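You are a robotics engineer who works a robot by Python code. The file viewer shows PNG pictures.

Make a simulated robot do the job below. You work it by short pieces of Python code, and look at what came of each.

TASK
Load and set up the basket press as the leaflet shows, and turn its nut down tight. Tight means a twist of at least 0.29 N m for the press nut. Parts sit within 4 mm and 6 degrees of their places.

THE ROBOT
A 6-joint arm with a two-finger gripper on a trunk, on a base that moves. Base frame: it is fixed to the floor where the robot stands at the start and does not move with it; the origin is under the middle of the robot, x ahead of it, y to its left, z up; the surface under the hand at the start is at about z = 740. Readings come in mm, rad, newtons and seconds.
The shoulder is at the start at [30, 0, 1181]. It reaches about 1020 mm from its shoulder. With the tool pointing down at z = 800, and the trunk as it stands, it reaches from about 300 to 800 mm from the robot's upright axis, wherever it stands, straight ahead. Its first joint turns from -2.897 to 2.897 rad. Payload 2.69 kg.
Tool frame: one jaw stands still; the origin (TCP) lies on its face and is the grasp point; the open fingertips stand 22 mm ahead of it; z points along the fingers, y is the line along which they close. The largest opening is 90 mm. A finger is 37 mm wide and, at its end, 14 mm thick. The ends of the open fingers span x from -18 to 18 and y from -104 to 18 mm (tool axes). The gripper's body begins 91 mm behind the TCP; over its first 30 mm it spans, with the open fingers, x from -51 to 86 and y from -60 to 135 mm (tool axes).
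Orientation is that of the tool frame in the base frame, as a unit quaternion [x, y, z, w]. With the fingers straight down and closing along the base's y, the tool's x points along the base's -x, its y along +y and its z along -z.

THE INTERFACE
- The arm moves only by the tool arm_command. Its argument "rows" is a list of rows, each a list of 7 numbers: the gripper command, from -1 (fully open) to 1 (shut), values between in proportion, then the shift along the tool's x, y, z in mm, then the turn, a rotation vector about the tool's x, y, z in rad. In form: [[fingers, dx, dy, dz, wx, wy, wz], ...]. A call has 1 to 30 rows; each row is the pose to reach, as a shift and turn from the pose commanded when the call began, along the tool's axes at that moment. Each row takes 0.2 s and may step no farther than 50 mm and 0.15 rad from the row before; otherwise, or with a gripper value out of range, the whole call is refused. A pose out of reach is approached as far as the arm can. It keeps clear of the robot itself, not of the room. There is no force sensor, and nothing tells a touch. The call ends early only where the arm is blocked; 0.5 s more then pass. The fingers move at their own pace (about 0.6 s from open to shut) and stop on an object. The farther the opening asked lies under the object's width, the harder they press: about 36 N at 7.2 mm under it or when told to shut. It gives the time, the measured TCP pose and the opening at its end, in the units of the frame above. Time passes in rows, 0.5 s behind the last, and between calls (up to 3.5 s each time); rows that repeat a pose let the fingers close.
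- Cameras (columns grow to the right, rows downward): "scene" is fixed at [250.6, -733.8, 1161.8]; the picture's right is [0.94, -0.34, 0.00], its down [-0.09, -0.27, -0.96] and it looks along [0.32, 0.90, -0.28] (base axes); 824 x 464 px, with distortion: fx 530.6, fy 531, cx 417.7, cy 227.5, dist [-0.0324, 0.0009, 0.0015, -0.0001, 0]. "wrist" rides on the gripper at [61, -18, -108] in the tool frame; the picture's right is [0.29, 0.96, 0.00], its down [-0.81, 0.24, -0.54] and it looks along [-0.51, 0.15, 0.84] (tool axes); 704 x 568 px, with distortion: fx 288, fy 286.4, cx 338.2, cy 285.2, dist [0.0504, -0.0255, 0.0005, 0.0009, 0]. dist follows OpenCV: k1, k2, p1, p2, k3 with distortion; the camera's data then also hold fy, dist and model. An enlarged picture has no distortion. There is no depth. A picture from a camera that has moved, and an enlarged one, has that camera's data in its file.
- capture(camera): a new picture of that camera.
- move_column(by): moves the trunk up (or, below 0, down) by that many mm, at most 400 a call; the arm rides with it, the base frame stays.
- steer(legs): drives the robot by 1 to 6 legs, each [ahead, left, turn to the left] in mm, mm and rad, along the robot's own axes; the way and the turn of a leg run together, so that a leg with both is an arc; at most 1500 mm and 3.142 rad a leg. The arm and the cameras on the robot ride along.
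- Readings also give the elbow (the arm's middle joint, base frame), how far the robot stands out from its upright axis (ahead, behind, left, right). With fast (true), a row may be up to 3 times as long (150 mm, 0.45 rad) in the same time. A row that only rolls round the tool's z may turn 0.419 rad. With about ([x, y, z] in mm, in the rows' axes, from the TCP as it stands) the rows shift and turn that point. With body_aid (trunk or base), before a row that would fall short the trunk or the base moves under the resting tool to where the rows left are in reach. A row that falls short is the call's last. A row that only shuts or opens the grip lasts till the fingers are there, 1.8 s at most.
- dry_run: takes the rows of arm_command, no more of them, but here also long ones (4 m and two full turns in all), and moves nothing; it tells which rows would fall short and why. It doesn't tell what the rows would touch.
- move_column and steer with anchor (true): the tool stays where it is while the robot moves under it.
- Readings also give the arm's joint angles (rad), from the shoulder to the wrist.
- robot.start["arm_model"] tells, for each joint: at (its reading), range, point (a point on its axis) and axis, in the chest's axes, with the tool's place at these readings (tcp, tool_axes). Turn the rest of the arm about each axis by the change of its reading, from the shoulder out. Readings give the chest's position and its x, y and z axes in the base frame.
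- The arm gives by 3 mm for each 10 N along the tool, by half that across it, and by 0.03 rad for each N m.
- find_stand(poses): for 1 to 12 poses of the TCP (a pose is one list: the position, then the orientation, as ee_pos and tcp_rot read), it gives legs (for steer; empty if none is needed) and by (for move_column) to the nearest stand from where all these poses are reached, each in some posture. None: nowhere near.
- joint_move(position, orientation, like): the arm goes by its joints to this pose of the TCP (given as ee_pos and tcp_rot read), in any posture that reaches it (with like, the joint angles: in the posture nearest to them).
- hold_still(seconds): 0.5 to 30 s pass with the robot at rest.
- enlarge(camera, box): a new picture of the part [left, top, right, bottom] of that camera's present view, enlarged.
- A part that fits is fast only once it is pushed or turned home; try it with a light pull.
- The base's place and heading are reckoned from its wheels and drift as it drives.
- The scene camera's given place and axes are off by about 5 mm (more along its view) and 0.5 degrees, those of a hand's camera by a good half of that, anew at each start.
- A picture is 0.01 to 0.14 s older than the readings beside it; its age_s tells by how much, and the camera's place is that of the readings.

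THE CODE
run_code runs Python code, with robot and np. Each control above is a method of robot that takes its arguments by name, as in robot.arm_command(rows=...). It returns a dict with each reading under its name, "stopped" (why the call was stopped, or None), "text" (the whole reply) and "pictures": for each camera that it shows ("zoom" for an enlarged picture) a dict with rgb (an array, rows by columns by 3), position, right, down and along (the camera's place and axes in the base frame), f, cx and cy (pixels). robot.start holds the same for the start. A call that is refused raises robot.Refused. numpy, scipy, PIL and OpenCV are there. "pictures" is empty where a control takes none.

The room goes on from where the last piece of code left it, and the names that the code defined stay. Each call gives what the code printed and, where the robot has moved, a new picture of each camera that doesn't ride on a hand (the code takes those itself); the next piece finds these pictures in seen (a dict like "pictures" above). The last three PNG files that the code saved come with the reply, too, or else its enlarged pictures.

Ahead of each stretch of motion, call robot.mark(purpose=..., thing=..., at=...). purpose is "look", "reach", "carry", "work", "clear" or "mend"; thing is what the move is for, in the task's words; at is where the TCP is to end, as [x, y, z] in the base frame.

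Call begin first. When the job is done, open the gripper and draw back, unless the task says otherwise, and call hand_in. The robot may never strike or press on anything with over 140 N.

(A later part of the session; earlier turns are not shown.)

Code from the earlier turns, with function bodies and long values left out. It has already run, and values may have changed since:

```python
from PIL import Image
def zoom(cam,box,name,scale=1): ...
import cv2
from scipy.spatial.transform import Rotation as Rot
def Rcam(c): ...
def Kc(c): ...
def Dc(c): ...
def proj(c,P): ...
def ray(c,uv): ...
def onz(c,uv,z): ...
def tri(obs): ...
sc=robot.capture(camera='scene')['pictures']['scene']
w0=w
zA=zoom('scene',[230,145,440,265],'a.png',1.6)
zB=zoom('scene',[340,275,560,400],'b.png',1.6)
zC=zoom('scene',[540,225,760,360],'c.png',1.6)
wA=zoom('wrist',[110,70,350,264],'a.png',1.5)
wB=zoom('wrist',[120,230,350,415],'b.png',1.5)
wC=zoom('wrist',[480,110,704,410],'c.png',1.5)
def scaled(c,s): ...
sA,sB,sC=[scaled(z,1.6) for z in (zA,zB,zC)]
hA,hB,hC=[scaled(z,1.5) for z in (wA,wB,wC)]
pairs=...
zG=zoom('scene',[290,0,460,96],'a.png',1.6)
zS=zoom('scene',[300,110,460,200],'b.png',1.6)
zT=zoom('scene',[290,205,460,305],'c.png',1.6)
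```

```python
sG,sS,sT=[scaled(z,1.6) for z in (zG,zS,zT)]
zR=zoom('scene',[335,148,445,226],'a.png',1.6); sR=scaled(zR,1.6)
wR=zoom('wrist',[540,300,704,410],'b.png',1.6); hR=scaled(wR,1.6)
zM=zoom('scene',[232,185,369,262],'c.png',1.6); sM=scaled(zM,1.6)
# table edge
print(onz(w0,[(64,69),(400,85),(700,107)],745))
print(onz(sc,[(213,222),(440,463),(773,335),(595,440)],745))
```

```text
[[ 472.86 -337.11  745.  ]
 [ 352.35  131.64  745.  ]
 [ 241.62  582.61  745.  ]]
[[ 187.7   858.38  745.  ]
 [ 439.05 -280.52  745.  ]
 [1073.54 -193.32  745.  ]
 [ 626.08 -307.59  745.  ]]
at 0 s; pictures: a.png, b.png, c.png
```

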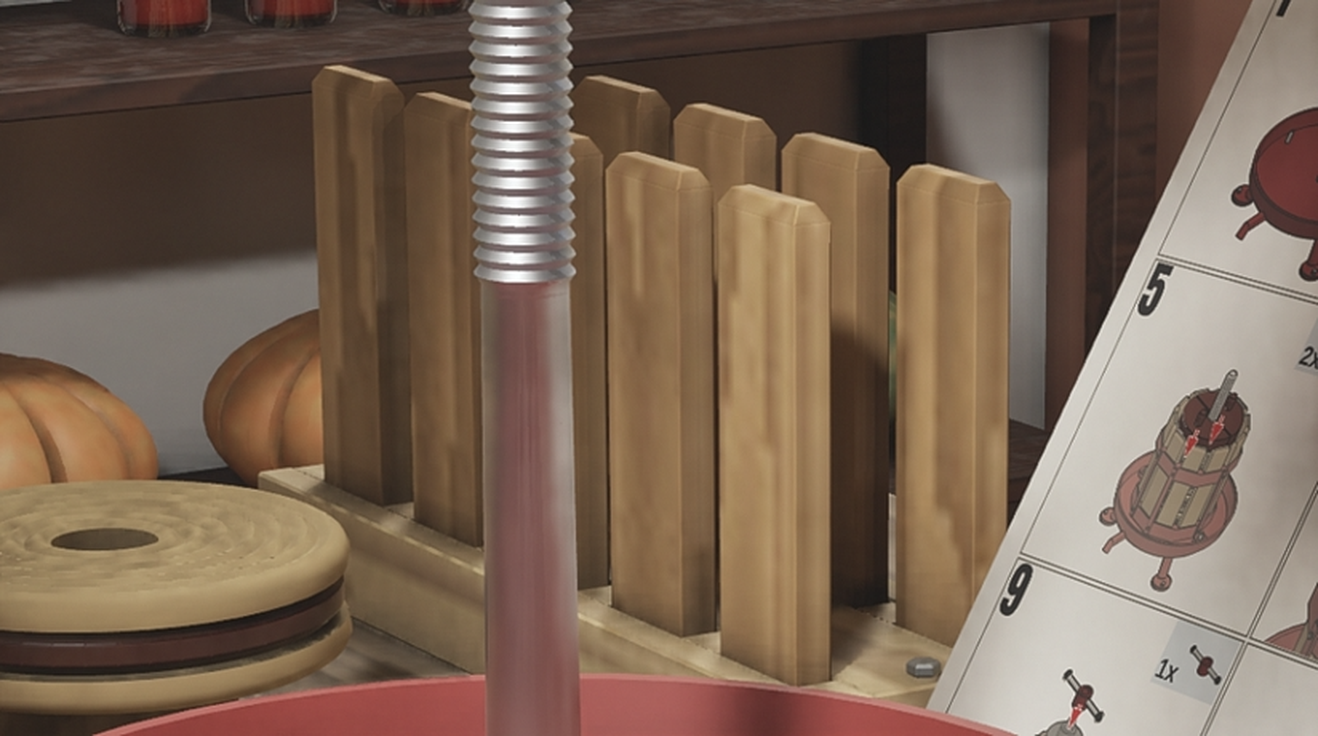

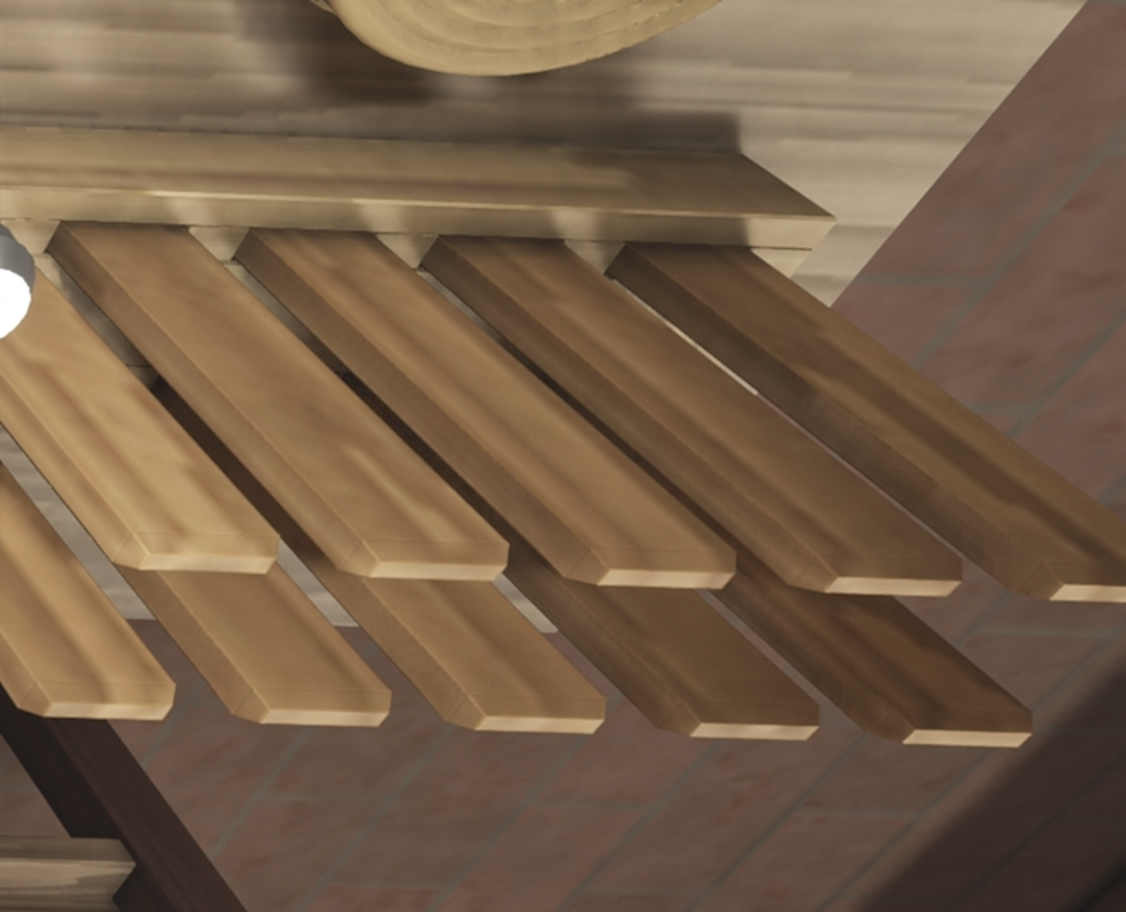

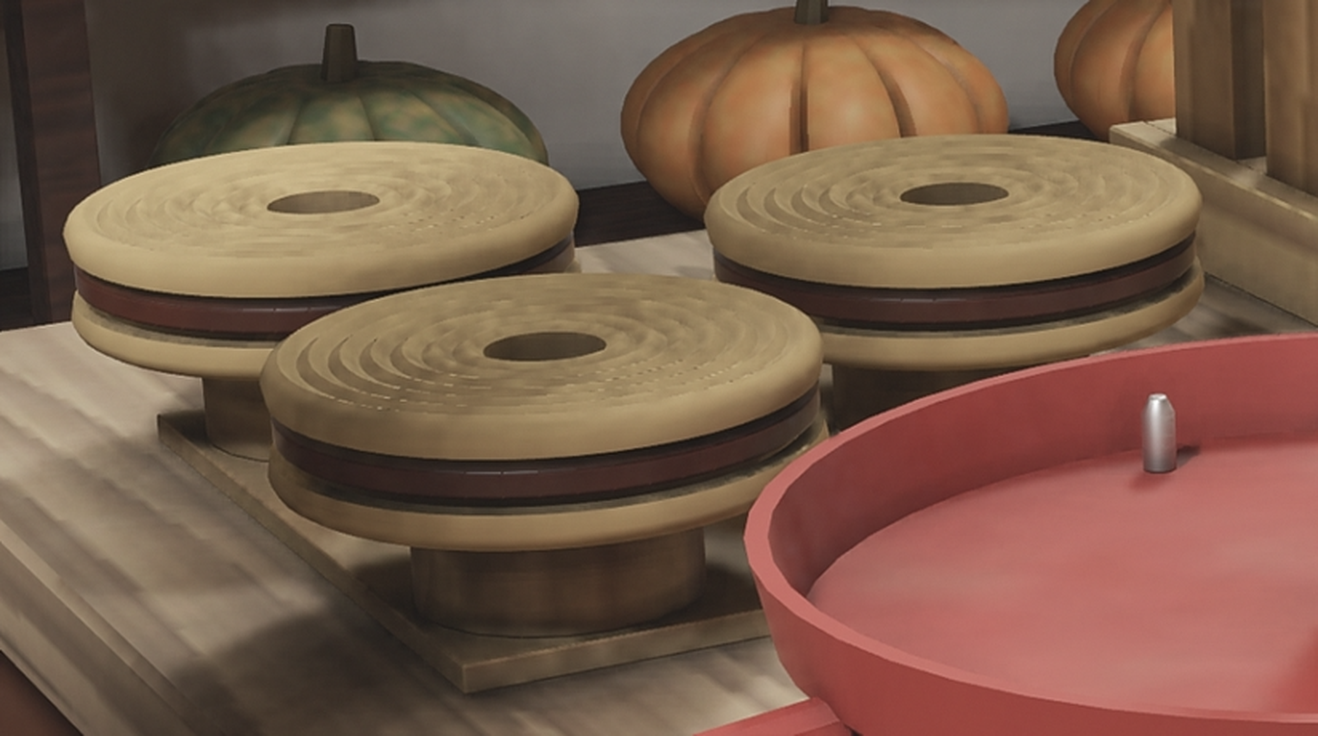

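```python
from scipy.optimize import least_squares
from scipy.sparse import lil_matrix
def pose(r): return np.array(r['ee_pos'],float), Rot.from_quat(r['tcp_rot']).as_matrix()
P0,R0=pose(robot.start)
def tag(c,kind,ep=0):
    c['kind']=kind;c['ep']=ep;return c
for c in (sA,sB,sC,sG,sS,sT,sR,sM,sc): tag(c,'s')
for c in (hA,hB,hC,hR,w0): tag(c,'w')
pairs.update({
'top':[(sS,(616,104)),(hC,(450,638))],
'sbase':[(sT,(675,311)),(hC,(208,349))],
'F1':[(sR,(777,193)),(hR,(203,564))],'F2':[(sR,(661,161)),(hR,(435,570))],'F5':[(sR,(358,73)),(hC,(924,757))],
'R1':[(sR,(955,173)),(hR,(108,711))],'R2':[(sR,(836,141)),(hR,(320,717))],'R3':[(sR,(721,110)),(hR,(537,724))],'R4':[(sR,(620,82)),(hR,(754,731))],
'rackc':[(sR,(259,474)),(hR,(835,217))],
'boardc':[(sM,(465,665)),(hC,(593,102))],
})
pairs['m1']=[(sM,(545,346)),(hC,(724,203))];pairs['m2']=[(sM,(323,202)),(hC,(1032,218))];pairs['m3']=[(sM,(954,193)),(hC,(717,454))]
pairs['pinL']=[(sT,(495,158)),(hC,(405,371))];pairs['pinR']=[(sT,(883,365)),(hC,(30,355))]
OBS=[]  # (name,cam,uv,sigma_px)
for k,o in pairs.items():
    for c,uv in o: OBS.append((k,c,uv,2.0))
TOBS=[('padL',sG,(533,652),1.5,P0,R0),('padR',sG,(680,652),1.5,P0,R0),('padT',sG,(526,300),1.5,P0,R0)]
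TPRI={'padL':([15,0,22],[1.5,.5,1]),'padR':([-15,0,22],[1.5,.5,1]),'padT':([15,0,-48],[2,1,10])}
LEVEL=[['A1','A2','A3','A4','B1','B2','B3','B4','C1','C2','C3','C4'],['L1a','L1b','L2a','L2b'],['L1k','L2k'],['m1','m2','m3'],['pinL','pinR'],['F1','F2','F5','R1','R2','R3','R4'],['cb1','cb3'],['cb2','cb4']]
PLUMB=[['top','sbase'],['cb1','cb2'],['cb3','cb4'],['C1','Cb']]
CAL={'s':np.zeros(6),'w':np.zeros(6),'ep':{0:np.zeros(3)}}
EPRI={}
PTS={}
def epR(e): return Rot.from_rotvec([0,0,e[2]]).as_matrix(), np.array([e[0],e[1],0.])
def corr(c,cal=None):
    # camera in world frame (= reading frame of epoch 0)
    cal=cal or CAL
    d=cal[c['kind']]; R=Rcam(c); p=np.array(c['position'],float)+R.T@d[3:]
    R=Rot.from_rotvec(d[:3]).as_matrix()@R
    if c['kind']=='w':
        E,t=epR(cal['ep'][c['ep']]); p=E@p+t; R=R@E.T
    o={k:v for k,v in c.items()}; o['position']=p;o['right'],o['down'],o['along']=R
    return o
def BA(verbose=True):
    names=sorted({o[0] for o in OBS}); tn=sorted(TPRI); eps=sorted(e for e in CAL['ep'] if e!=0)
    for n in names:
        if n not in PTS: PTS[n]=tri([(corr(o[1]),o[2]) for o in OBS if o[0]==n])[0]
    for n in tn:
        if n not in PTS: PTS[n]=np.array(TPRI[n][0],float)
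    alln=names+tn; ix={n:i for i,n in enumerate(alln)}
    x0=np.r_[CAL['s'],CAL['w'],np.ravel([CAL['ep'][e] for e in eps]),np.ravel([PTS[n] for n in alln])]
    n0=12+3*len(eps)
    def prep(L):
        Rs=np.array([Rcam(o[1]) for o in L]);ps=np.array([o[1]['position'] for o in L],float)
        nn=np.array([cv2.undistortPointsIter(np.array(o[2],float).reshape(1,1,2),Kc(o[1]),Dc(o[1]),None,None,(3,50,1e-9)).ravel() for o in L])
        wt=np.array([o[1]['f']/o[3] for o in L]); isw=np.array([o[1]['kind']=='w' for o in L]); ep=np.array([o[1]['ep'] for o in L]); pi=np.array([ix[o[0]] for o in L])
        return Rs,ps,nn,wt,isw,ep,pi
    A=prep(OBS);B=prep(TOBS);TP=np.array([o[4] for o in TOBS]);TR=np.array([o[5] for o in TOBS])
    def unpack(x):
        cal={'s':x[:6],'w':x[6:12],'ep':{0:np.zeros(3)}}
        for i,e in enumerate(eps): cal['ep'][e]=x[12+3*i:15+3*i]
        return cal,x[n0:].reshape(-1,3)
    def camres(D,X,cal):
        Rs,ps,nn,wt,isw,ep,pi=D
        Q=np.einsum('nij,nj->ni',Rs,X-ps)
        for m,k in ((isw,'w'),(~isw,'s')):
            Q[m]=(Q[m]-cal[k][3:])@Rot.from_rotvec(cal[k][:3]).as_matrix().T
        return (Q[:,:2]/Q[:,2:]-nn)*wt[:,None]
    def f(x,split=False):
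        cal,P=unpack(x)
        X=P[A[6]].copy()
        for e in eps:
            E,t=epR(cal['ep'][e]); m=A[4]&(A[5]==e); X[m]=(X[m]-t)@E
        r1=camres(A,X,cal)
        X=TP+np.einsum('nij,nj->ni',TR,P[B[6]])
        for e in eps:
            E,t=epR(cal['ep'][e]); m=(~B[4])&(B[5]==e); X[m]=X[m]@E.T+t
        r2=camres(B,X,cal)
        if split: return r1,r2
        r=[r1.ravel(),r2.ravel(),cal['s']/np.array([.007,.007,.007,4,4,8]),cal['w']/np.array([.004,.004,.004,2,2,4])]
        for e in eps: r.append(cal['ep'][e]/np.array([30,30,.04]))
        for n in tn: r.append((P[ix[n]]-TPRI[n][0])/np.array(TPRI[n][1]))
        for g in LEVEL:
            z=np.array([P[ix[n]][2] for n in g if n in ix]); r.append((z-z.mean())/.3)
        for g in PLUMB:
            z=np.array([P[ix[n]][:2] for n in g if n in ix]); r.append((z-z.mean(0)).ravel()/.3)
        return np.concatenate(r)
    s=least_squares(f,x0,loss='soft_l1',f_scale=2,x_scale='jac')
    cal,P=unpack(s.x); CAL.update(cal)
    for n in alln: PTS[n]=P[ix[n]].copy()
    r1,r2=f(s.x,True)
    cov=np.linalg.pinv(s.jac.T@s.jac); sd=np.sqrt(np.diag(cov))
    global SD; SD={n:sd[n0+3*ix[n]:n0+3*ix[n]+3] for n in alln}
    if verbose:
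        print('scene',np.degrees(CAL['s'][:3]),CAL['s'][3:],'sd',np.degrees(sd[:3]),sd[3:6]);print('wrist',np.degrees(CAL['w'][:3]),CAL['w'][3:],'sd',np.degrees(sd[6:9]),sd[9:12])
        for i,e in enumerate(eps): print('ep',e,CAL['ep'][e][:2],np.degrees(CAL['ep'][e][2]),sd[12+3*i:14+3*i],np.degrees(sd[14+3*i]))
        print('rms',np.sqrt((r1**2).mean()),np.sqrt((r2**2).mean()))
        for o,r in list(zip(OBS,r1))+list(zip(TOBS,r2)):
            if np.abs(r).max()>2.5: print('  big',o[0],o[1]['kind'],o[2],r*o[3])
BA()
for n in PTS: print(n,PTS[n],SD[n])
```

```text
scene [ 0.51 -0.03  0.15] [-0.19 -0.79 -0.51] sd [0.11 0.16 0.11] [2.46 2.25 6.79]
wrist [ 0.02 -0.02 -0.02] [-0.74  1.47  0.11] sd [0.13 0.13 0.15] [1.9  1.42 1.51]
rms 0.41613284028764685 0.040865490990367605
A1 [410.12   3.18 780.14] [1.33 2.4  3.31]
A2 [421.01 -22.62 780.38] [1.31 2.37 3.3 ]
A3 [515.22  17.92 780.38] [1.5  2.42 3.31]
A4 [505.1   42.11 780.34] [1.46 2.45 3.31]
B1 [430.49 -61.17 780.31] [1.33 2.41 3.3 ]
B2 [436.86 -87.03 780.34] [1.34 2.47 3.3 ]
B3 [537.1  -64.53 780.47] [1.63 2.48 3.31]
B4 [531.73 -39.28 780.28] [1.59 2.43 3.31]
C1 [ 451.07 -111.96  780.27] [1.36 2.54 3.31]
C2 [ 457.72 -137.66  780.27] [1.4  2.63 3.31]
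C3 [ 557.2  -112.97  780.38] [1.75 2.59 3.31]
C4 [550.92 -87.35 780.35] [1.7  2.51 3.31]
Cb [ 451.16 -112.02  741.82] [1.38 2.55 3.68]
F1 [671.23 559.72 910.07] [3.08 6.19 2.75]
F2 [655.87 619.99 909.98] [3.08 6.82 2.77]
F5 [611.46 800.39 909.99] [3.25 8.98 2.79]
L1a [567.24 114.79 762.46] [1.81 2.72 3.52]
L1b [557.14 -21.92 762.4 ] [1.72 2.43 3.51]
L1k [602.37  43.17 784.45] [1.99 2.5  3.36]
L2a [659.4  107.04 762.41] [2.45 2.76 3.53]
L2b [692.68 -27.33 762.33] [2.69 2.56 3.52]
L2k [714.39  49.09 784.39] [2.89 2.66 3.37]
R1 [728.96 575.63 909.96] [3.58 6.41 2.76]
R2 [713.74 634.06 910.03] [3.57 7.02 2.77]
R3 [698.25 694.34 910.1 ] [3.58 7.68 2.78]
R4 [683.9  755.59 910.03] [3.59 8.36 2.79]
ball [629.27 -88.78 761.31] [2.22 2.61 3.56]
boardc [338.8  443.15 752.19] [1.96 5.19 3.79]
bolt [486.2  150.11 750.6 ] [1.52 3.02 3.71]
cb1 [ 801.69 -117.32  857.52] [3.52 2.79 2.79]
cb2 [ 801.68 -117.32  754.8 ] [3.53 2.81 3.68]
cb3 [ 890.66 -195.58  857.52] [4.31 3.21 2.8 ]
cb4 [ 890.63 -195.54  754.73] [4.31 3.22 3.68]
hub [ 512.45 -210.41  772.34] [1.63 3.   3.43]
lug [ 791.49 -119.08  749.47] [3.55 2.89 3.75]
m1 [367.53 497.98 813.92] [1.91 5.42 3.29]
m2 [326.5  662.71 813.9 ] [2.36 6.96 3.31]
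m3 [491.62 616.   813.89] [2.25 6.55 3.31]
nut [ 630.13 -168.53  772.46] [2.26 2.87 3.46]
pinL [497.56 389.85 818.63] [1.79 4.54 3.11]
pinR [550.96 174.66 818.58] [1.76 3.04 3.1 ]
rackbolt [706.36 537.73 778.38] [3.53 6.54 3.99]
rackc [582.24 834.95 774.53] [3.17 9.34 4.2 ]
sbase [523.75 280.62 801.88] [1.61 3.49 3.27]
top [ 523.78  280.63 1058.61] [1.58 3.48 1.25]
padL [15.5   0.01 21.98] [0.92 0.5  0.71]
padR [-14.7    0.01  22.21] [0.93 0.5  0.71]
padT [ 14.89  -0.   -43.93] [0.95 0.99 0.94]
at 0 s; pictures: none, as the robot has not moved
```

```python
from PIL import ImageDraw
def circ(c,r,z=None,n=72,a0=0,a1=2*np.pi):
    t=np.linspace(a0,a1,n); z=c[2] if z is None else z
    return np.c_[c[0]+r*np.cos(t),c[1]+r*np.sin(t),np.full(n,z)]
def over(rgb,cam,lines,name,scale=1.6,pts=()):
    im=Image.fromarray(rgb); im=im.resize((int(im.width*scale),int(im.height*scale)),Image.LANCZOS); a=np.array(im)
    cc=corr(cam); cols=[(0,255,0),(0,255,255),(255,255,0),(255,0,255),(80,160,255)]
    for i,L in enumerate(lines):
        col=cols[i%5]
        if isinstance(L,tuple): L,ci=L; col=cols[ci]
        uv=proj(cc,L); cv2.polylines(a,[np.round(uv*16).astype(np.int32)],False,col,1,cv2.LINE_AA,4)
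    for p in pts:
        uv=proj(cc,p)[0]; cv2.drawMarker(a,(int(round(uv[0])),int(round(uv[1]))),(0,255,0),cv2.MARKER_CROSS,11,1)
    Image.fromarray(a).save(name)
def width_at(cam,uv1,uv2,P):
    c=corr(cam); d=ray(c,[uv1,uv2]); D=np.linalg.norm((P-c['position'])[:2])
    a=np.arctan2(d[:,1],d[:,0]); return 2*D*np.sin(abs(a[0]-a[1])/2)
def z_at(cam,uv,xy):
    c=corr(cam); d=ray(c,uv)[0]; p=c['position']; t=((np.array(xy)[:2]-p[:2])@d[:2])/(d[:2]@d[:2]); return p+t*d
m1=PTS['m1']
print('mat d',width_at(sM,(260,380),(822,345),m1),'hole',width_at(sM,(484,349),(606,343),m1),'ped',width_at(sM,(412,570),(705,560),m1))
S=PTS['top']
print('spindle',width_at(sS,(573,125),(663,123),S),width_at(sT,(637,300),(712,298),S),'tray',width_at(sT,(175,265),(1163,240),S),'pin',width_at(sT,(482,195),(509,195),PTS['pinL']))
print('thread',z_at(sS,(616,125),S),z_at(sS,(626,548),S))
L=[circ(m1,69,809),circ(m1,69,784),circ(m1,15),circ(m1,36,752),circ(m1,64,779)]
over(zM['rgb'],sM,L,'a.png')
L=[circ(S,133,826),circ(S,128,826),circ(S,126,802),circ(S,10,802)]
over(zT['rgb'],sT,L,'b.png')
```

```text
mat d 135.22493773242047 hole 29.350274409832476 ped 71.3127202766319
spindle 21.484393016621443 21.20259418361065 tray 275.8651470338218 pin 8.206120320757124
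thread [ 523.8   280.62 1053.66] [524.1  280.54 950.81]
at 0 s; pictures: a.png, b.png
```

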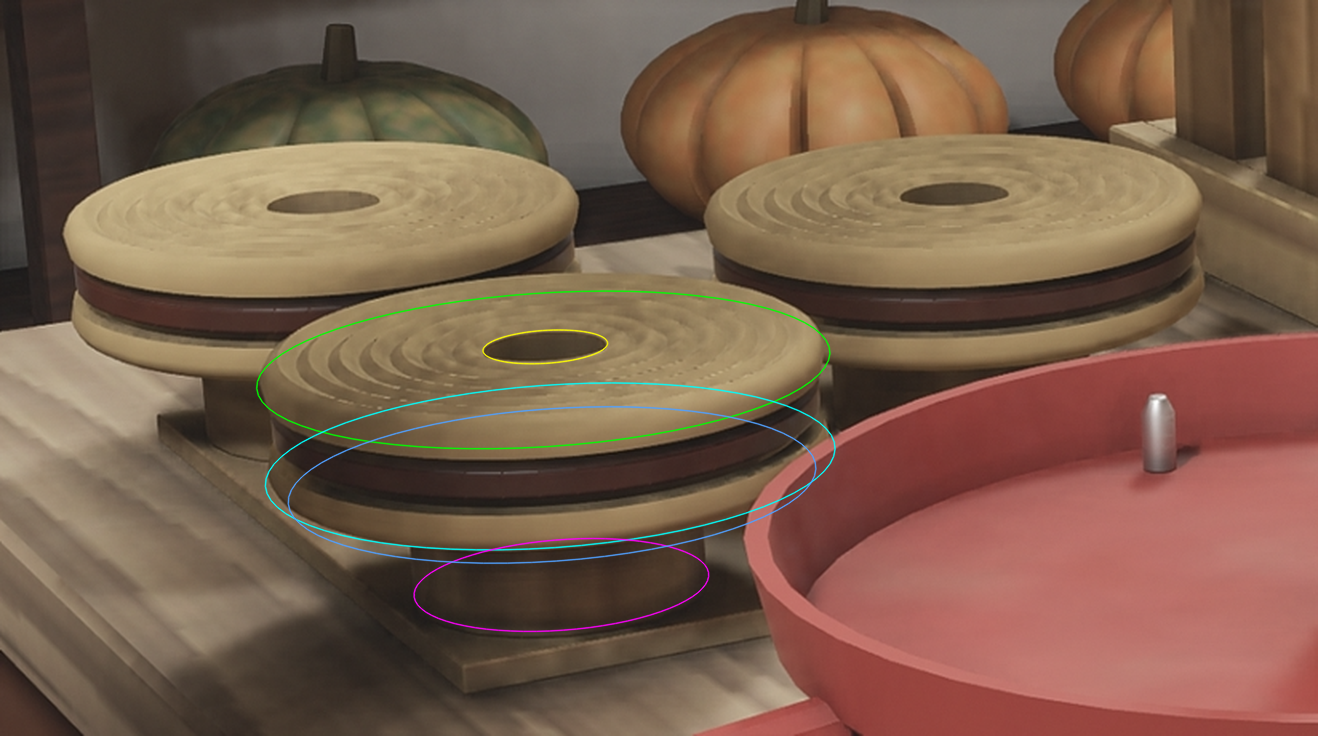

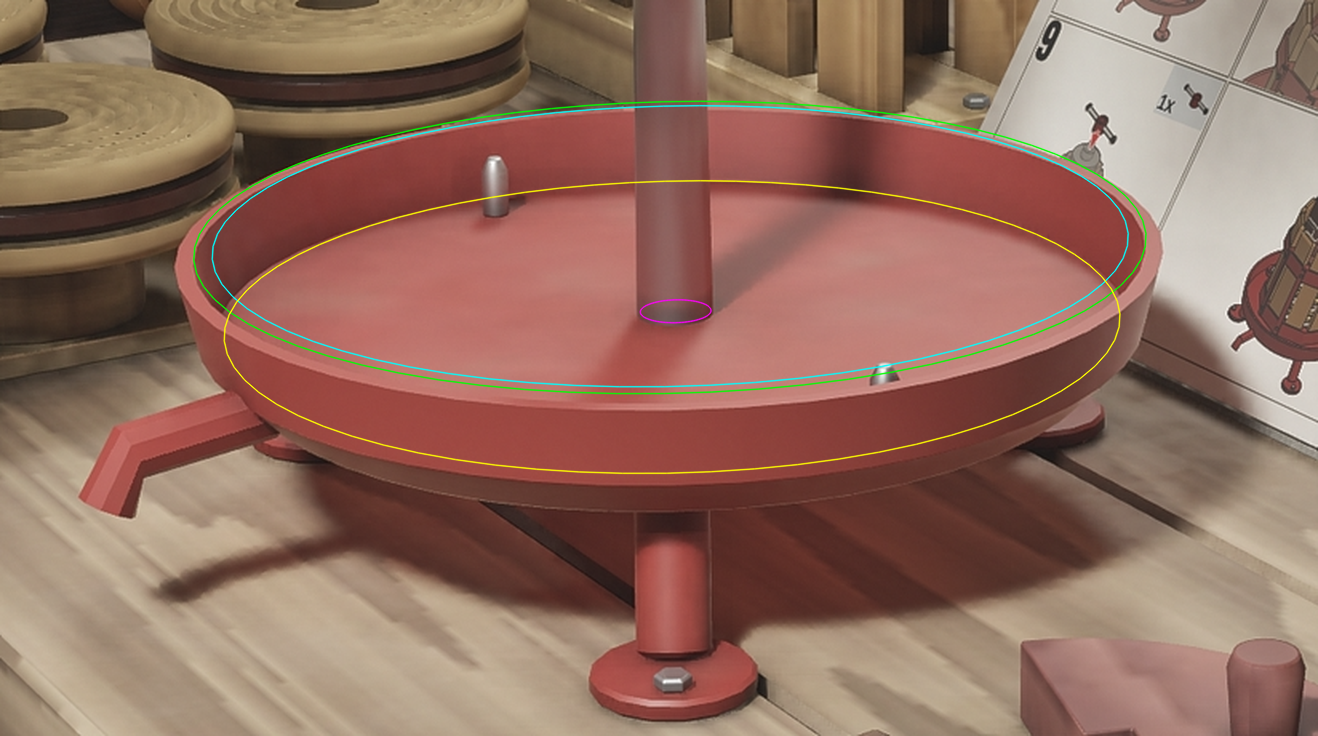

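```python
zL=zoom('scene',[405,128,615,300],'tmp.png',1.6); sL=tag(scaled(zL,1.6),'s')
zV=zoom('scene',[455,225,560,290],'tmp2.png',1.6); sV=tag(scaled(zV,1.6),'s')
wL=zoom('wrist',[265,280,365,400],'tmp3.png',1.6); hL=tag(scaled(wL,1.6),'w')
```

```text
at 0 s; pictures: tmp.png, tmp2.png, tmp3.png
```

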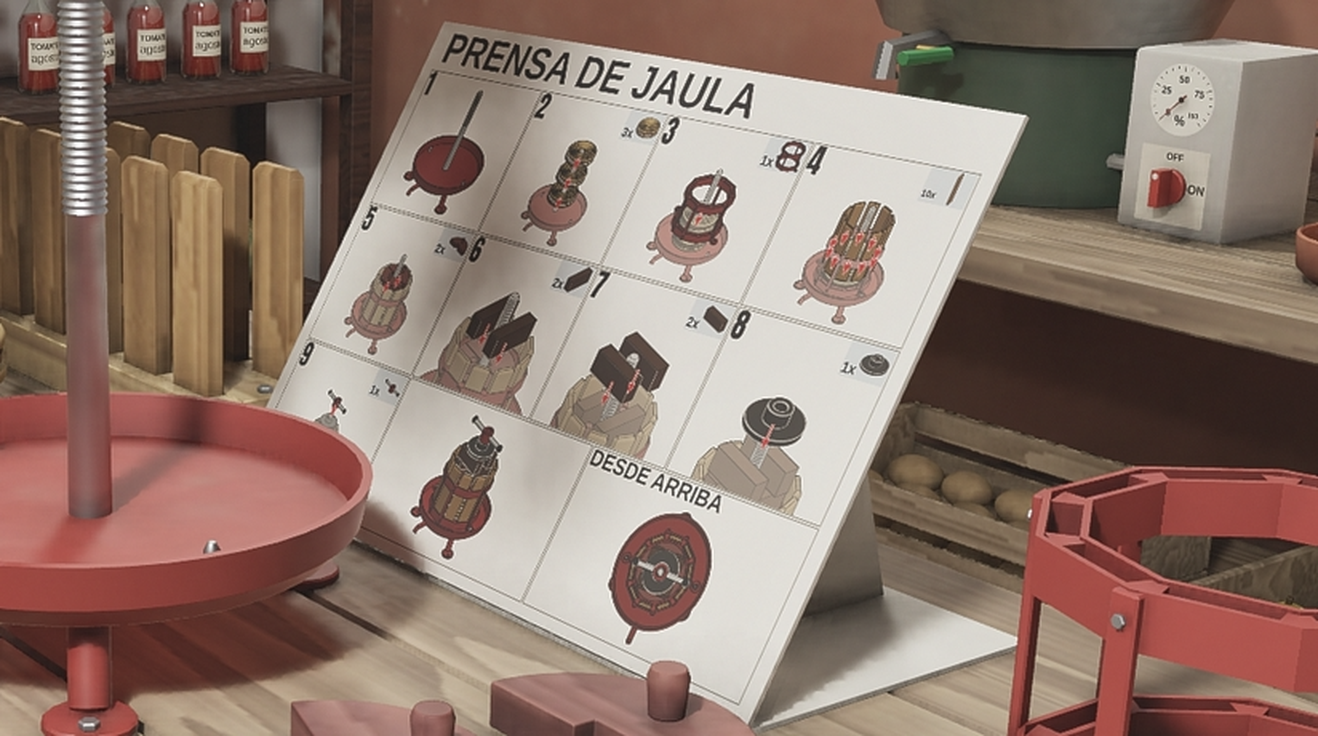

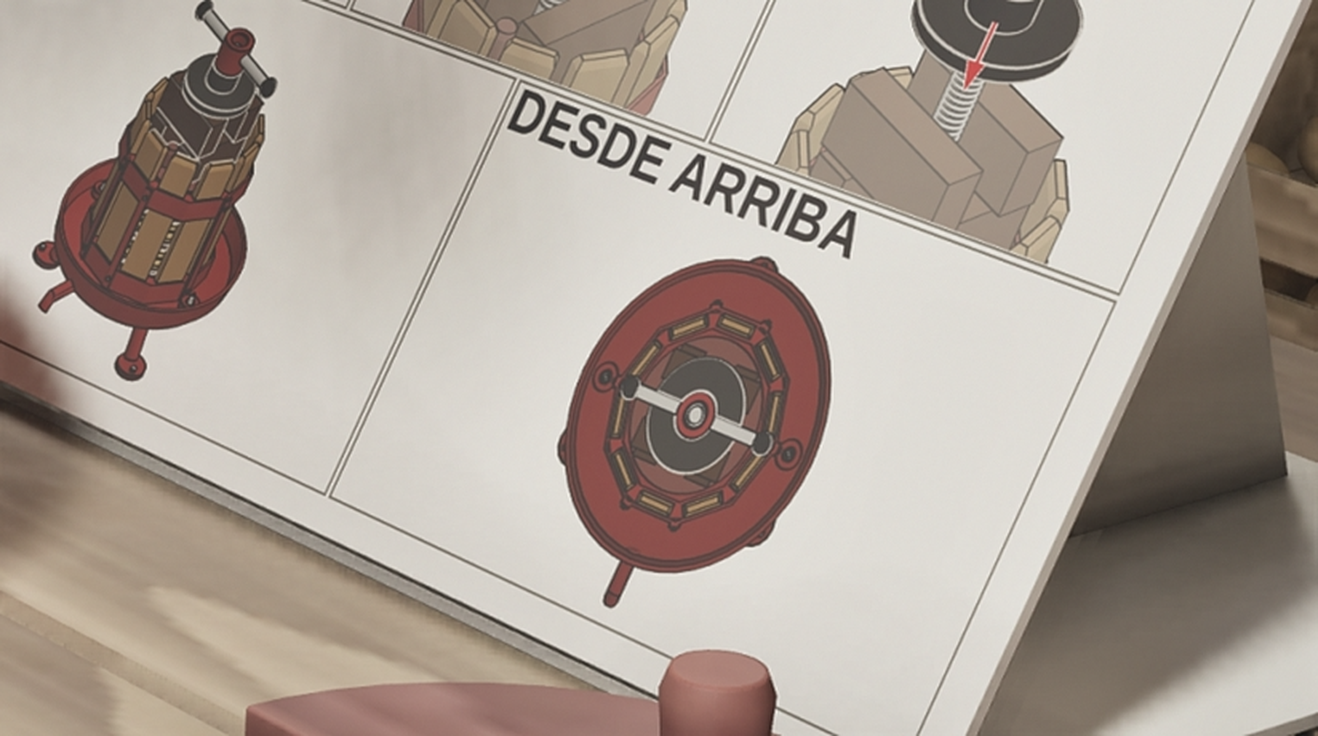

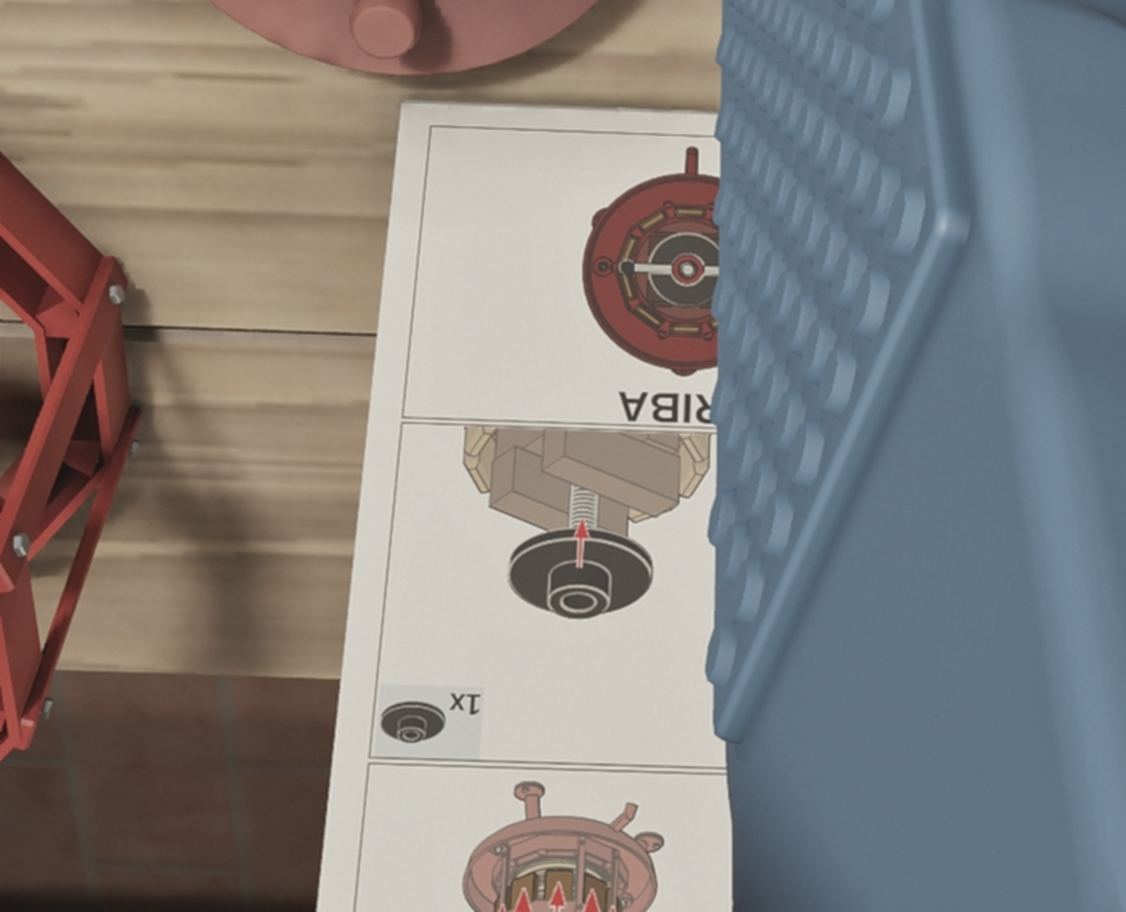

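```python
# plane from vanishing directions of the frame lines in the scene zoom
c=corr(sL)
def ln(a,b): 
    d=ray(c,[a,b]); n=np.cross(d[0],d[1]); return n/np.linalg.norm(n)
H=[ln((429,69),(981,174)),ln((369,205),(900,348)),ln((309,340),(820,526))]
V=[ln((429,69),(309,340)),ln((981,174),(738,706))]
dh=np.linalg.svd(np.array(H))[2][-1]; dv=np.cross(V[0],V[1]); dv/=np.linalg.norm(dv)
if dh[1]>0: dh=-dh
if dv[2]>0: dv=-dv
print(dh,dv,dh@dv)
Pc,res=tri([(corr(sV),(695,414)),(corr(hL),(688,269))]);print(Pc,res)
Pa,res=tri([(corr(sV),(1116,302)),(corr(hL),(402,417))]);print(Pa,res)
dv=dv-dh*(dh@dv);dv/=np.linalg.norm(dv)
def rect(cx,cy,half,name,N=1000):
    C=Pc+dh*cx+dv*cy
    uv=proj(corr(sc),[C+dh*a*half+dv*b*half for a in(-1,1) for b in(-1,1)])
    box=[uv[:,0].min()-2,uv[:,1].min()-2,uv[:,0].max()+3,uv[:,1].max()+3]
    acc=0
    for i in range(6):
        z=robot.enlarge(camera='scene',box=[int(b) for b in box])['pictures']['zoom']; acc=acc+z['rgb'].astype(np.float32)/6
    cz=corr(tag(scaled(z,1),'s'))
    g=np.linspace(-half,half,N); X,Y=np.meshgrid(g,g)
    uv=proj(cz,C+X.reshape(-1,1)*dh+Y.reshape(-1,1)*dv).astype(np.float32).reshape(N,N,2)
    im=cv2.remap(acc,uv[...,0],uv[...,1],cv2.INTER_CUBIC)
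    im=np.clip(255*((np.clip(im,0,255)-30).clip(0)/190)**.7,0,255).astype(np.uint8)
    Image.fromarray(im).save(name); return im
imTop=rect(0,0,40,'a.png')
_=rect(-50,-95,150,'b.png')
```

```text
[ 0.26 -0.97 -0.  ] [-0.45 -0.07 -0.89] -0.04725849060454309
[764.9  145.87 787.93] [array([ 0.9, -0.6]), array([ 0.3, -0.6])]
[805.11  78.82 826.81] [array([ 1.1, -0.9]), array([ 0.4, -0.8])]
at 0 s; pictures: a.png, b.png
```

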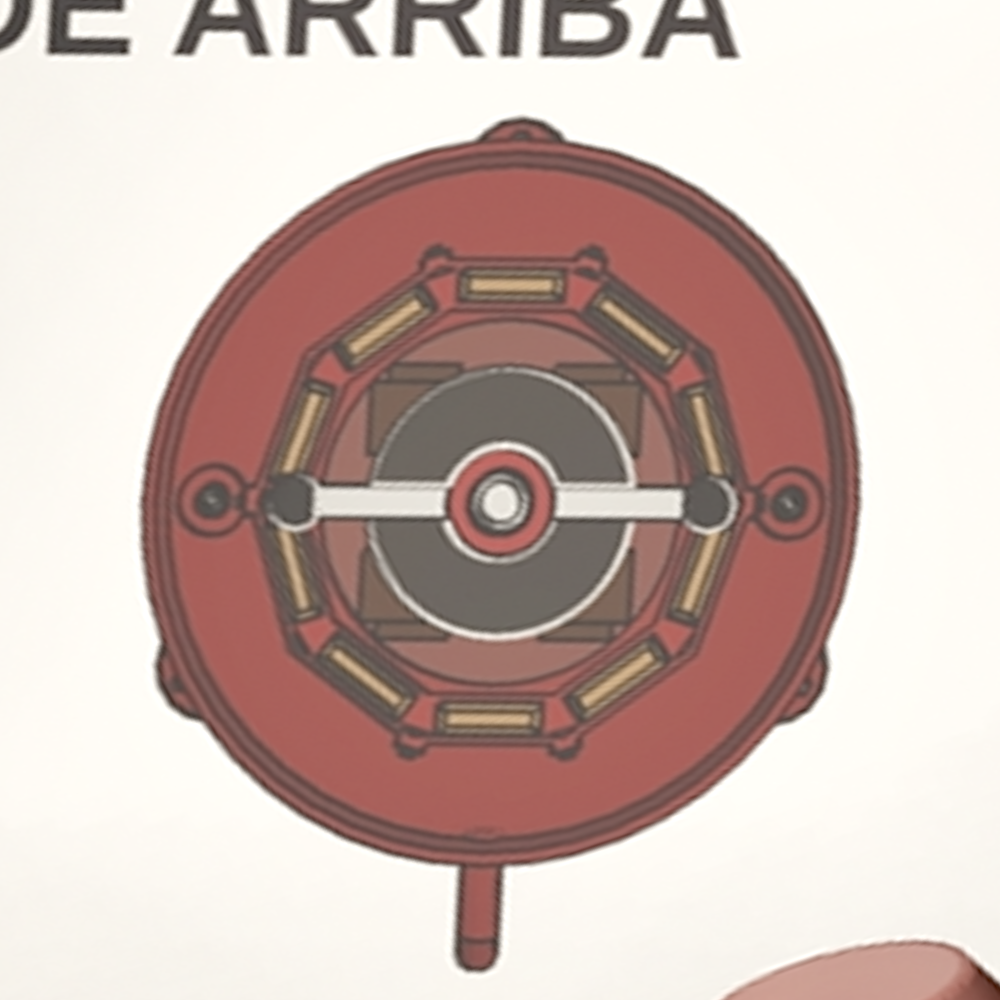

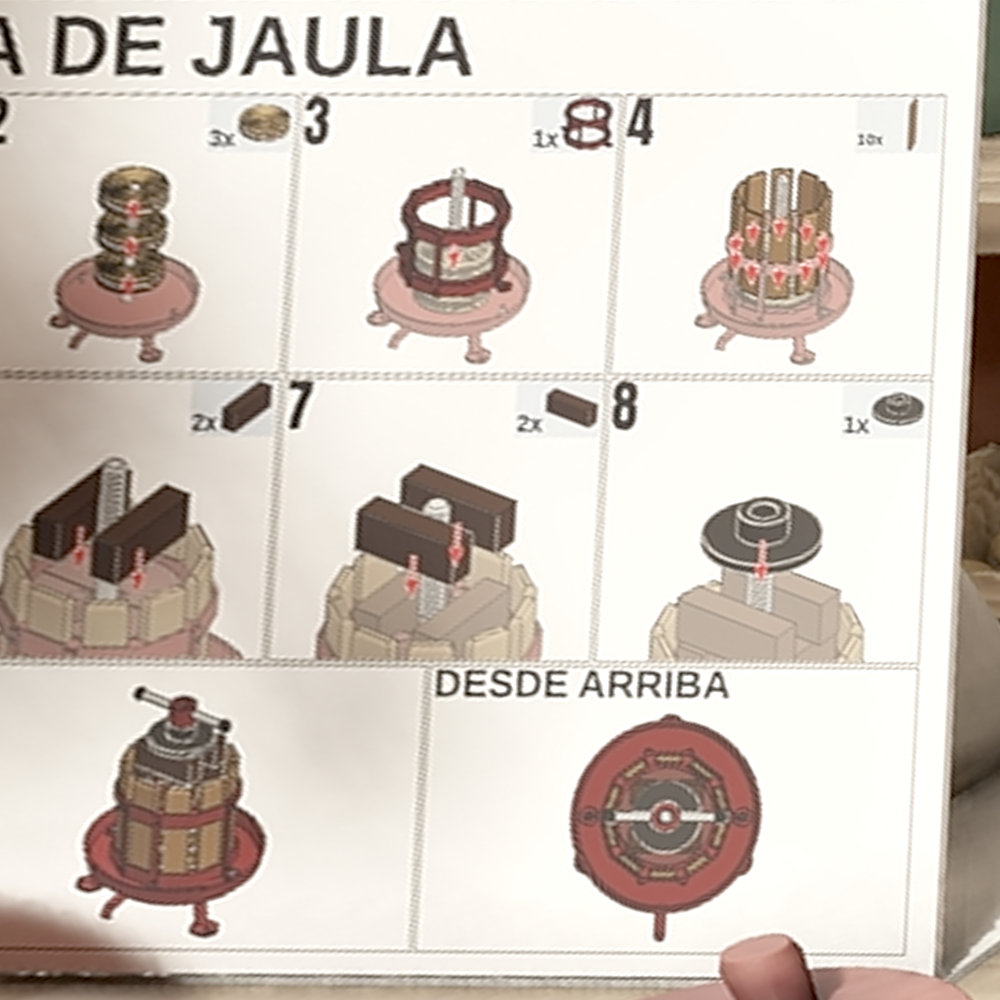

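```python
dv=dv-0.05*dh
imTop=rect(0,0,20,'a.png')
_=rect(-225,-85,32,'b.png')
_=rect(-165,-80,42,'c.png')
```

```text
at 0 s; pictures: a.png, b.png, c.png
```

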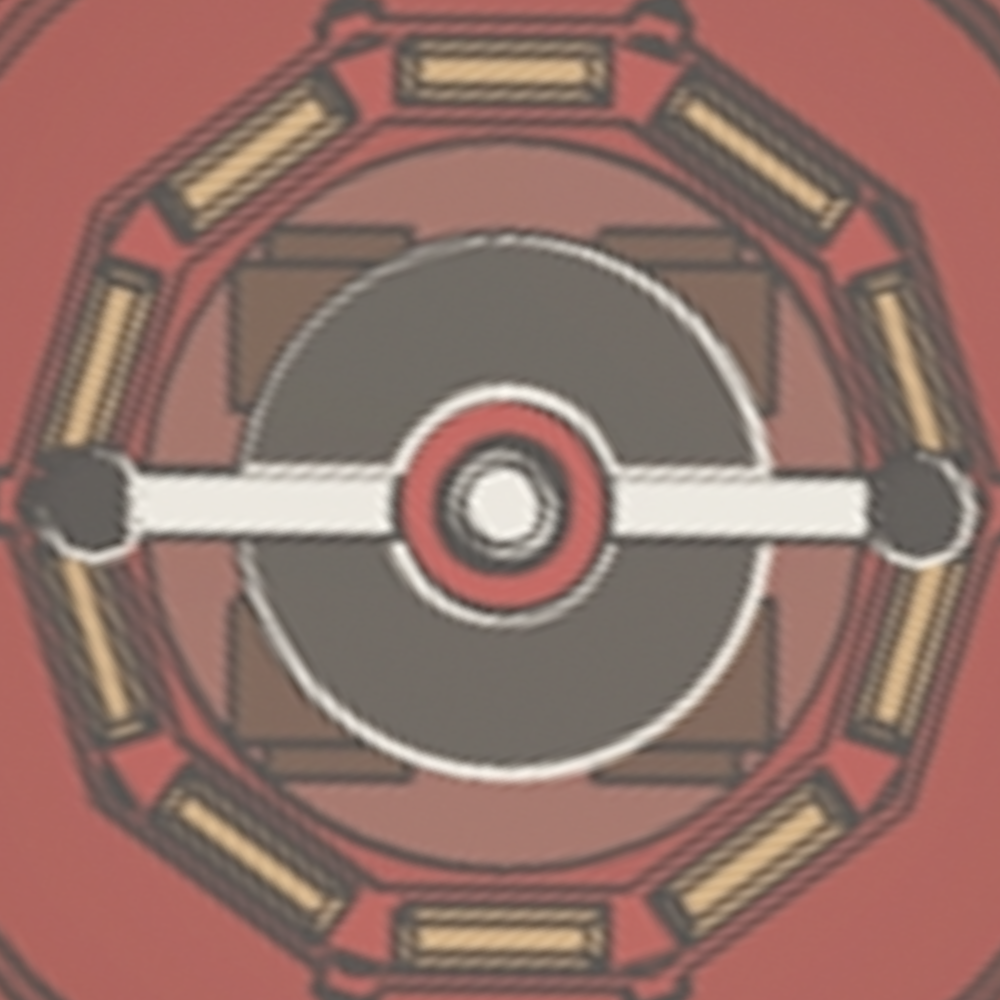

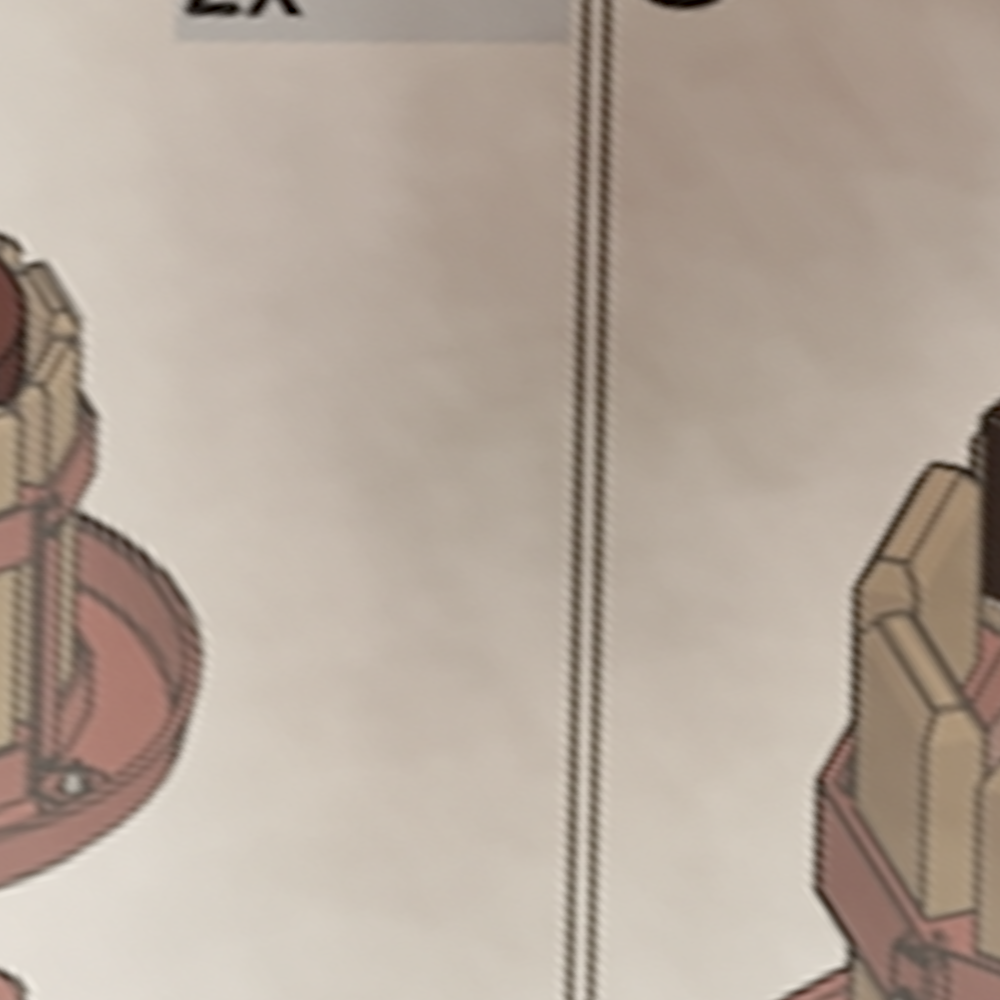

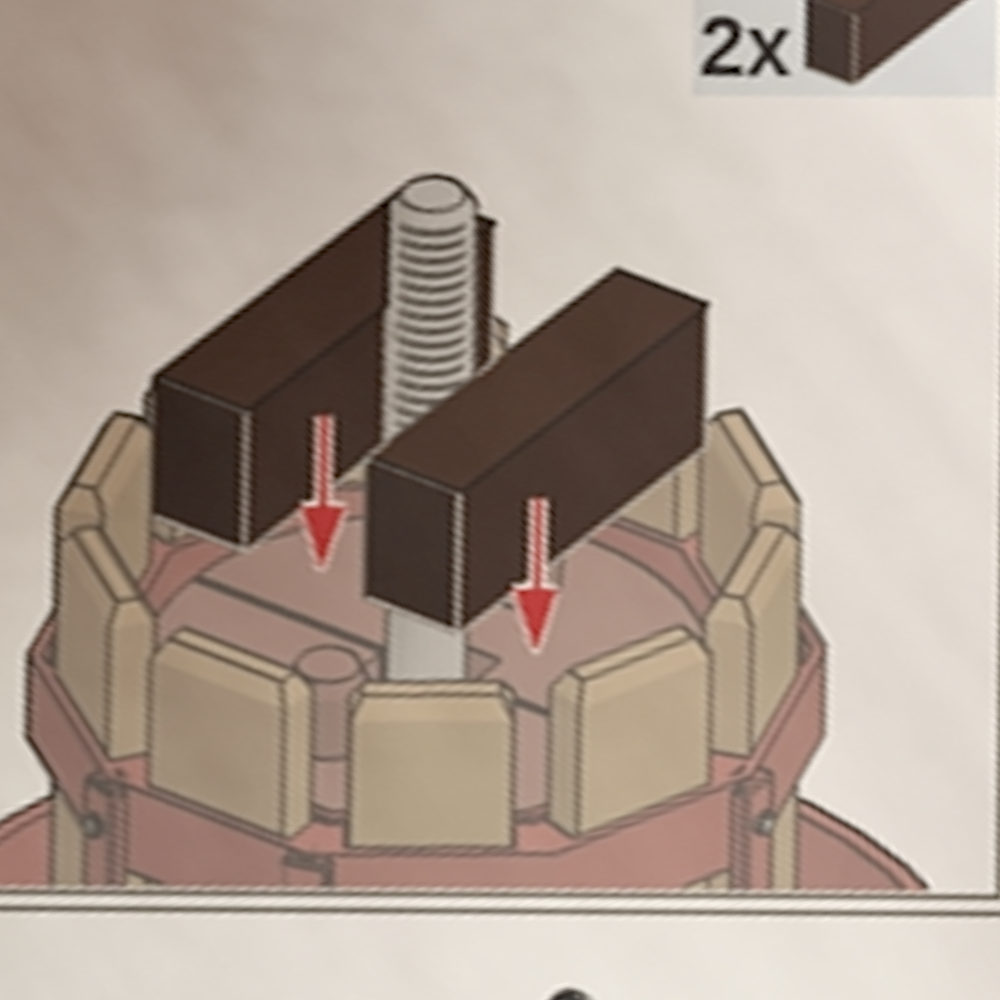

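```python
AM=robot.start['arm_model']; JI=[0,1,3,4,5,6]
last=dict(robot.start)
def chest(r=None):
    r=r or last
    return np.array(r['chest position'],float),np.array(r['chest axes'],float).T
def fk(q,r=None,dz=0,shift=(0,0),allp=False):
    T=np.eye(4);pts=[]
    for j in JI:
        a=np.array(AM['axis'][j]);a=a/np.linalg.norm(a);p=np.array(AM['point'][j])
        pts.append(T[:3,:3]@p+T[:3,3])
        Rj=Rot.from_rotvec(a*(q[j]-AM['at'][j])).as_matrix();M=np.eye(4);M[:3,:3]=Rj;M[:3,3]=p-Rj@p;T=T@M
    cp,cR=chest(r);cp=cp+[shift[0],shift[1],dz]
    p=cp+cR@(T[:3,:3]@np.array(AM['tcp'])+T[:3,3]);R=cR@T[:3,:3]@np.array(AM['tool_axes']).T
    if allp: return p,R,[cp+cR@x for x in pts]
    return p,R
LO=np.array([AM['range'][j][0] for j in JI]);HI=np.array([AM['range'][j][1] for j in JI])
def ik(p,R,q0,**k):
    def f(x):
        q=np.zeros(7);q[JI]=x;pp,RR=fk(q,**k);return np.r_[pp-p,200*Rot.from_matrix(RR@R.T).as_rotvec()]
    s=least_squares(f,np.clip(np.array(q0)[JI],LO+1e-4,HI-1e-4),bounds=(LO,HI),max_nfev=60)
    q=np.zeros(7);q[JI]=s.x;return q,np.linalg.norm(s.fun)
def Rside(h,pitch=0):
    h=np.radians(h);z=np.array([np.cos(h),np.sin(h),0]);y=np.array([0,0,1.]);R=np.c_[np.cross(y,z),y,z]
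    return R@Rot.from_rotvec([np.radians(pitch),0,0]).as_matrix()
def Rdown(a):
    # tool y points along heading a (deg)
    a=np.radians(a);y=np.array([np.cos(a),np.sin(a),0]);z=np.array([0,0,-1.]);return np.c_[np.cross(y,z),y,z]
def dirv(a): a=np.radians(a);return np.array([np.cos(a),np.sin(a),0])
UP=np.array([0,0,1.])
CMD={'p':P0.copy(),'R':R0.copy(),'g':90.}
def gcmd(o): return float(np.clip(1-2*o/90,-1,1))
def plan(wps,tau=0.5):
    # wps: (p,R,opening,v[,w]); returns samples every 0.2 s
    dt=0.01;p,R,g=CMD['p'],CMD['R'],CMD['g'];q=Rot.from_matrix(R).as_quat();X=[np.r_[p,q,g]]
    for wp in wps:
        p2,R2,g2,v=wp[:4];w=wp[4] if len(wp)>4 else 0.65
        p2=p if p2 is None else np.array(p2,float);R2=R if R2 is None else R2;g2=g if g2 is None else g2
        rv=Rot.from_matrix(R.T@R2).as_rotvec();T=max(np.linalg.norm(p2-p)/v,np.linalg.norm(rv)/w,dt);n=int(np.ceil(T/dt))
        for i in range(1,n+1):
            s=i/n;qq=(Rot.from_matrix(R)*Rot.from_rotvec(rv*s)).as_quat()
            if qq@X[-1][3:7]<0: qq=-qq
            X.append(np.r_[p+(p2-p)*s,qq,g+(g2-g)*s])
        p,R,g=p2,R2,g2
    X=np.array(X);k=max(int(tau/dt),1);X=np.r_[np.repeat(X[:1],k-1,0),X,np.repeat(X[-1:],k-1,0)]
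    C=np.cumsum(np.r_[np.zeros((1,8)),X],0);Y=(C[k:]-C[:-k])/k
    n=int(np.ceil((len(Y)-1)*dt/0.2-1e-9));n=max(n,1)
    idx=np.round(np.linspace(0,len(Y)-1,n+1)[1:]).astype(int)
    return [(Y[i,:3],Rot.from_quat(Y[i,3:7]).as_matrix(),Y[i,7]) for i in idx]
def torows(S,p,R): return [[gcmd(g)]+list(map(float,R.T@(pp-p)))+list(map(float,Rot.from_matrix(R.T@RR).as_rotvec())) for pp,RR,g in S]
def check(S,q0=None,show=4,**k):
    q=np.array(q0 if q0 is not None else last['joint angles'],float);worst=0;step=0
    for i,(p,R,g) in enumerate(S):
        q2,e=ik(p,R,q,**k);step=max(step,np.abs(q2-q).max());q=q2;worst=max(worst,e)
        if show and (i%show==0 or i==len(S)-1):
            pts=fk(q,allp=True,**k)[2];print(i,p.round(0),q[JI],'err %.1f'%e,'elbow',pts[2].round(0),'wrist',pts[4].round(0))
    print('rows',len(S),'worst',round(worst,1),'max joint step',round(step,2));return q
def report(r):
    p,R=pose(r);print('t',r['time'],'pos',p,'err',p-CMD['p'],'rot err deg',np.degrees(Rot.from_matrix(R@CMD['R'].T).as_rotvec()),'grip',r['grip_width'],'q',np.array(r['joint angles'])[JI],'stopped',r['stopped'])
def run(S,quiet=False):
    global last
    nch=int(np.ceil(len(S)/30));b=np.linspace(0,len(S),nch+1).round().astype(int)
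    for i in range(nch):
        s=S[b[i]:b[i+1]];r=robot.arm_command(rows=torows(s,CMD['p'],CMD['R']));last=r
        CMD.update(p=s[-1][0].copy(),R=s[-1][1].copy(),g=s[-1][2])
        if r['stopped']: report(r);print(r['text']);raise RuntimeError('stopped')
    if not quiet: report(r)
    return r
def go(wps,tau=0.5,**k): return run(plan(wps,tau),**k)
def grip(o,**k): return run([(CMD['p'],CMD['R'],o)],**k)
h=-10;Rm=Rside(h);m1=PTS['m1']
pre=m1-dirv(h)*150+UP*45
S=plan([(pre+[60,-40,190],Rot.from_matrix(R0).as_matrix()@Rot.from_rotvec(0.75*Rot.from_matrix(R0.T@Rm).as_rotvec()).as_matrix(),60,220),(pre,Rm,50,200)])
q=check(S,show=2)
print(robot.dry_run(rows=torows(S,CMD['p'],CMD['R']))['text'])
print(z_at(sc,(172,188),(260,-60)),z_at(sc,(190,350),(260,-60)))
```

```text
0 [ 455.   75. 1157.] [-0.17  0.14  2.04  0.01  0.94  0.18] err 0.0 elbow [ 127.   16. 1577.] wrist [ 452.   72. 1395.]
2 [ 434.  124. 1144.] [-0.26  0.07  2.18  0.09  0.73  0.33] err 0.0 elbow [  96.   17. 1583.] wrist [ 401.  100. 1379.]
4 [ 408.  186. 1128.] [-0.43  0.01  2.35  0.11  0.42  0.63] err 0.0 elbow [  70.   18. 1587.] wrist [ 335.  141. 1350.]
6 [ 380.  250. 1111.] [-0.68  0.02  2.47 -0.87  0.15  1.96] err 0.0 elbow [  67.   29. 1586.] wrist [ 267.  191. 1312.]
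8 [ 353.  313. 1094.] [-0.96  0.11  2.45 -1.54  0.37  3.  ] err 21.3 elbow [  79.   69. 1580.] wrist [ 215.  265. 1289.]
10 [ 326.  375. 1078.] [-1.16  0.25  2.28 -1.28  0.58  3.  ] err 61.4 elbow [  85.  125. 1565.] wrist [ 184.  353. 1282.]
12 [ 299.  439. 1061.] [-1.31  0.42  2.05 -1.11  0.8   3.  ] err 102.0 elbow [  83.  195. 1535.] wrist [ 152.  450. 1267.]
14 [ 274.  486. 1026.] [-1.4   0.64  1.79 -1.01  1.01  3.  ] err 143.2 elbow [  77.  270. 1483.] wrist [ 123.  541. 1225.]
16 [251. 503. 957.] [-1.47  0.96  1.47 -0.96  1.27  3.  ] err 188.3 elbow [  65.  352. 1383.] wrist [  92.  627. 1127.]
18 [229. 518. 888.] [-1.58  1.98  0.03 -1.44  2.01  3.  ] err 158.9 elbow [ 28. 356. 985.] wrist [ 25. 712. 860.]
20 [220. 524. 859.] [-1.6   2.02  0.03 -1.47  2.01  3.  ] err 158.6 elbow [ 21. 348. 970.] wrist [ 12. 697. 830.]
rows 21 worst 188.3 max joint step 1.43
would fall short: row 9, 10, 11, 12, 13, 14, 15, 16, 17, 18, 19, 20, 21 (row 9: joint 6 at its end (1 is at the shoulder); short by 34.0 mm and 0.122 rad; another posture of the arm reaches the last pose; with body_aid the robot looks for a place from which the rows are in reach)
[ 182.77  -67.83 1027.17] [178.38 -68.83 815.25]
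at 0 s; pictures: scene
```

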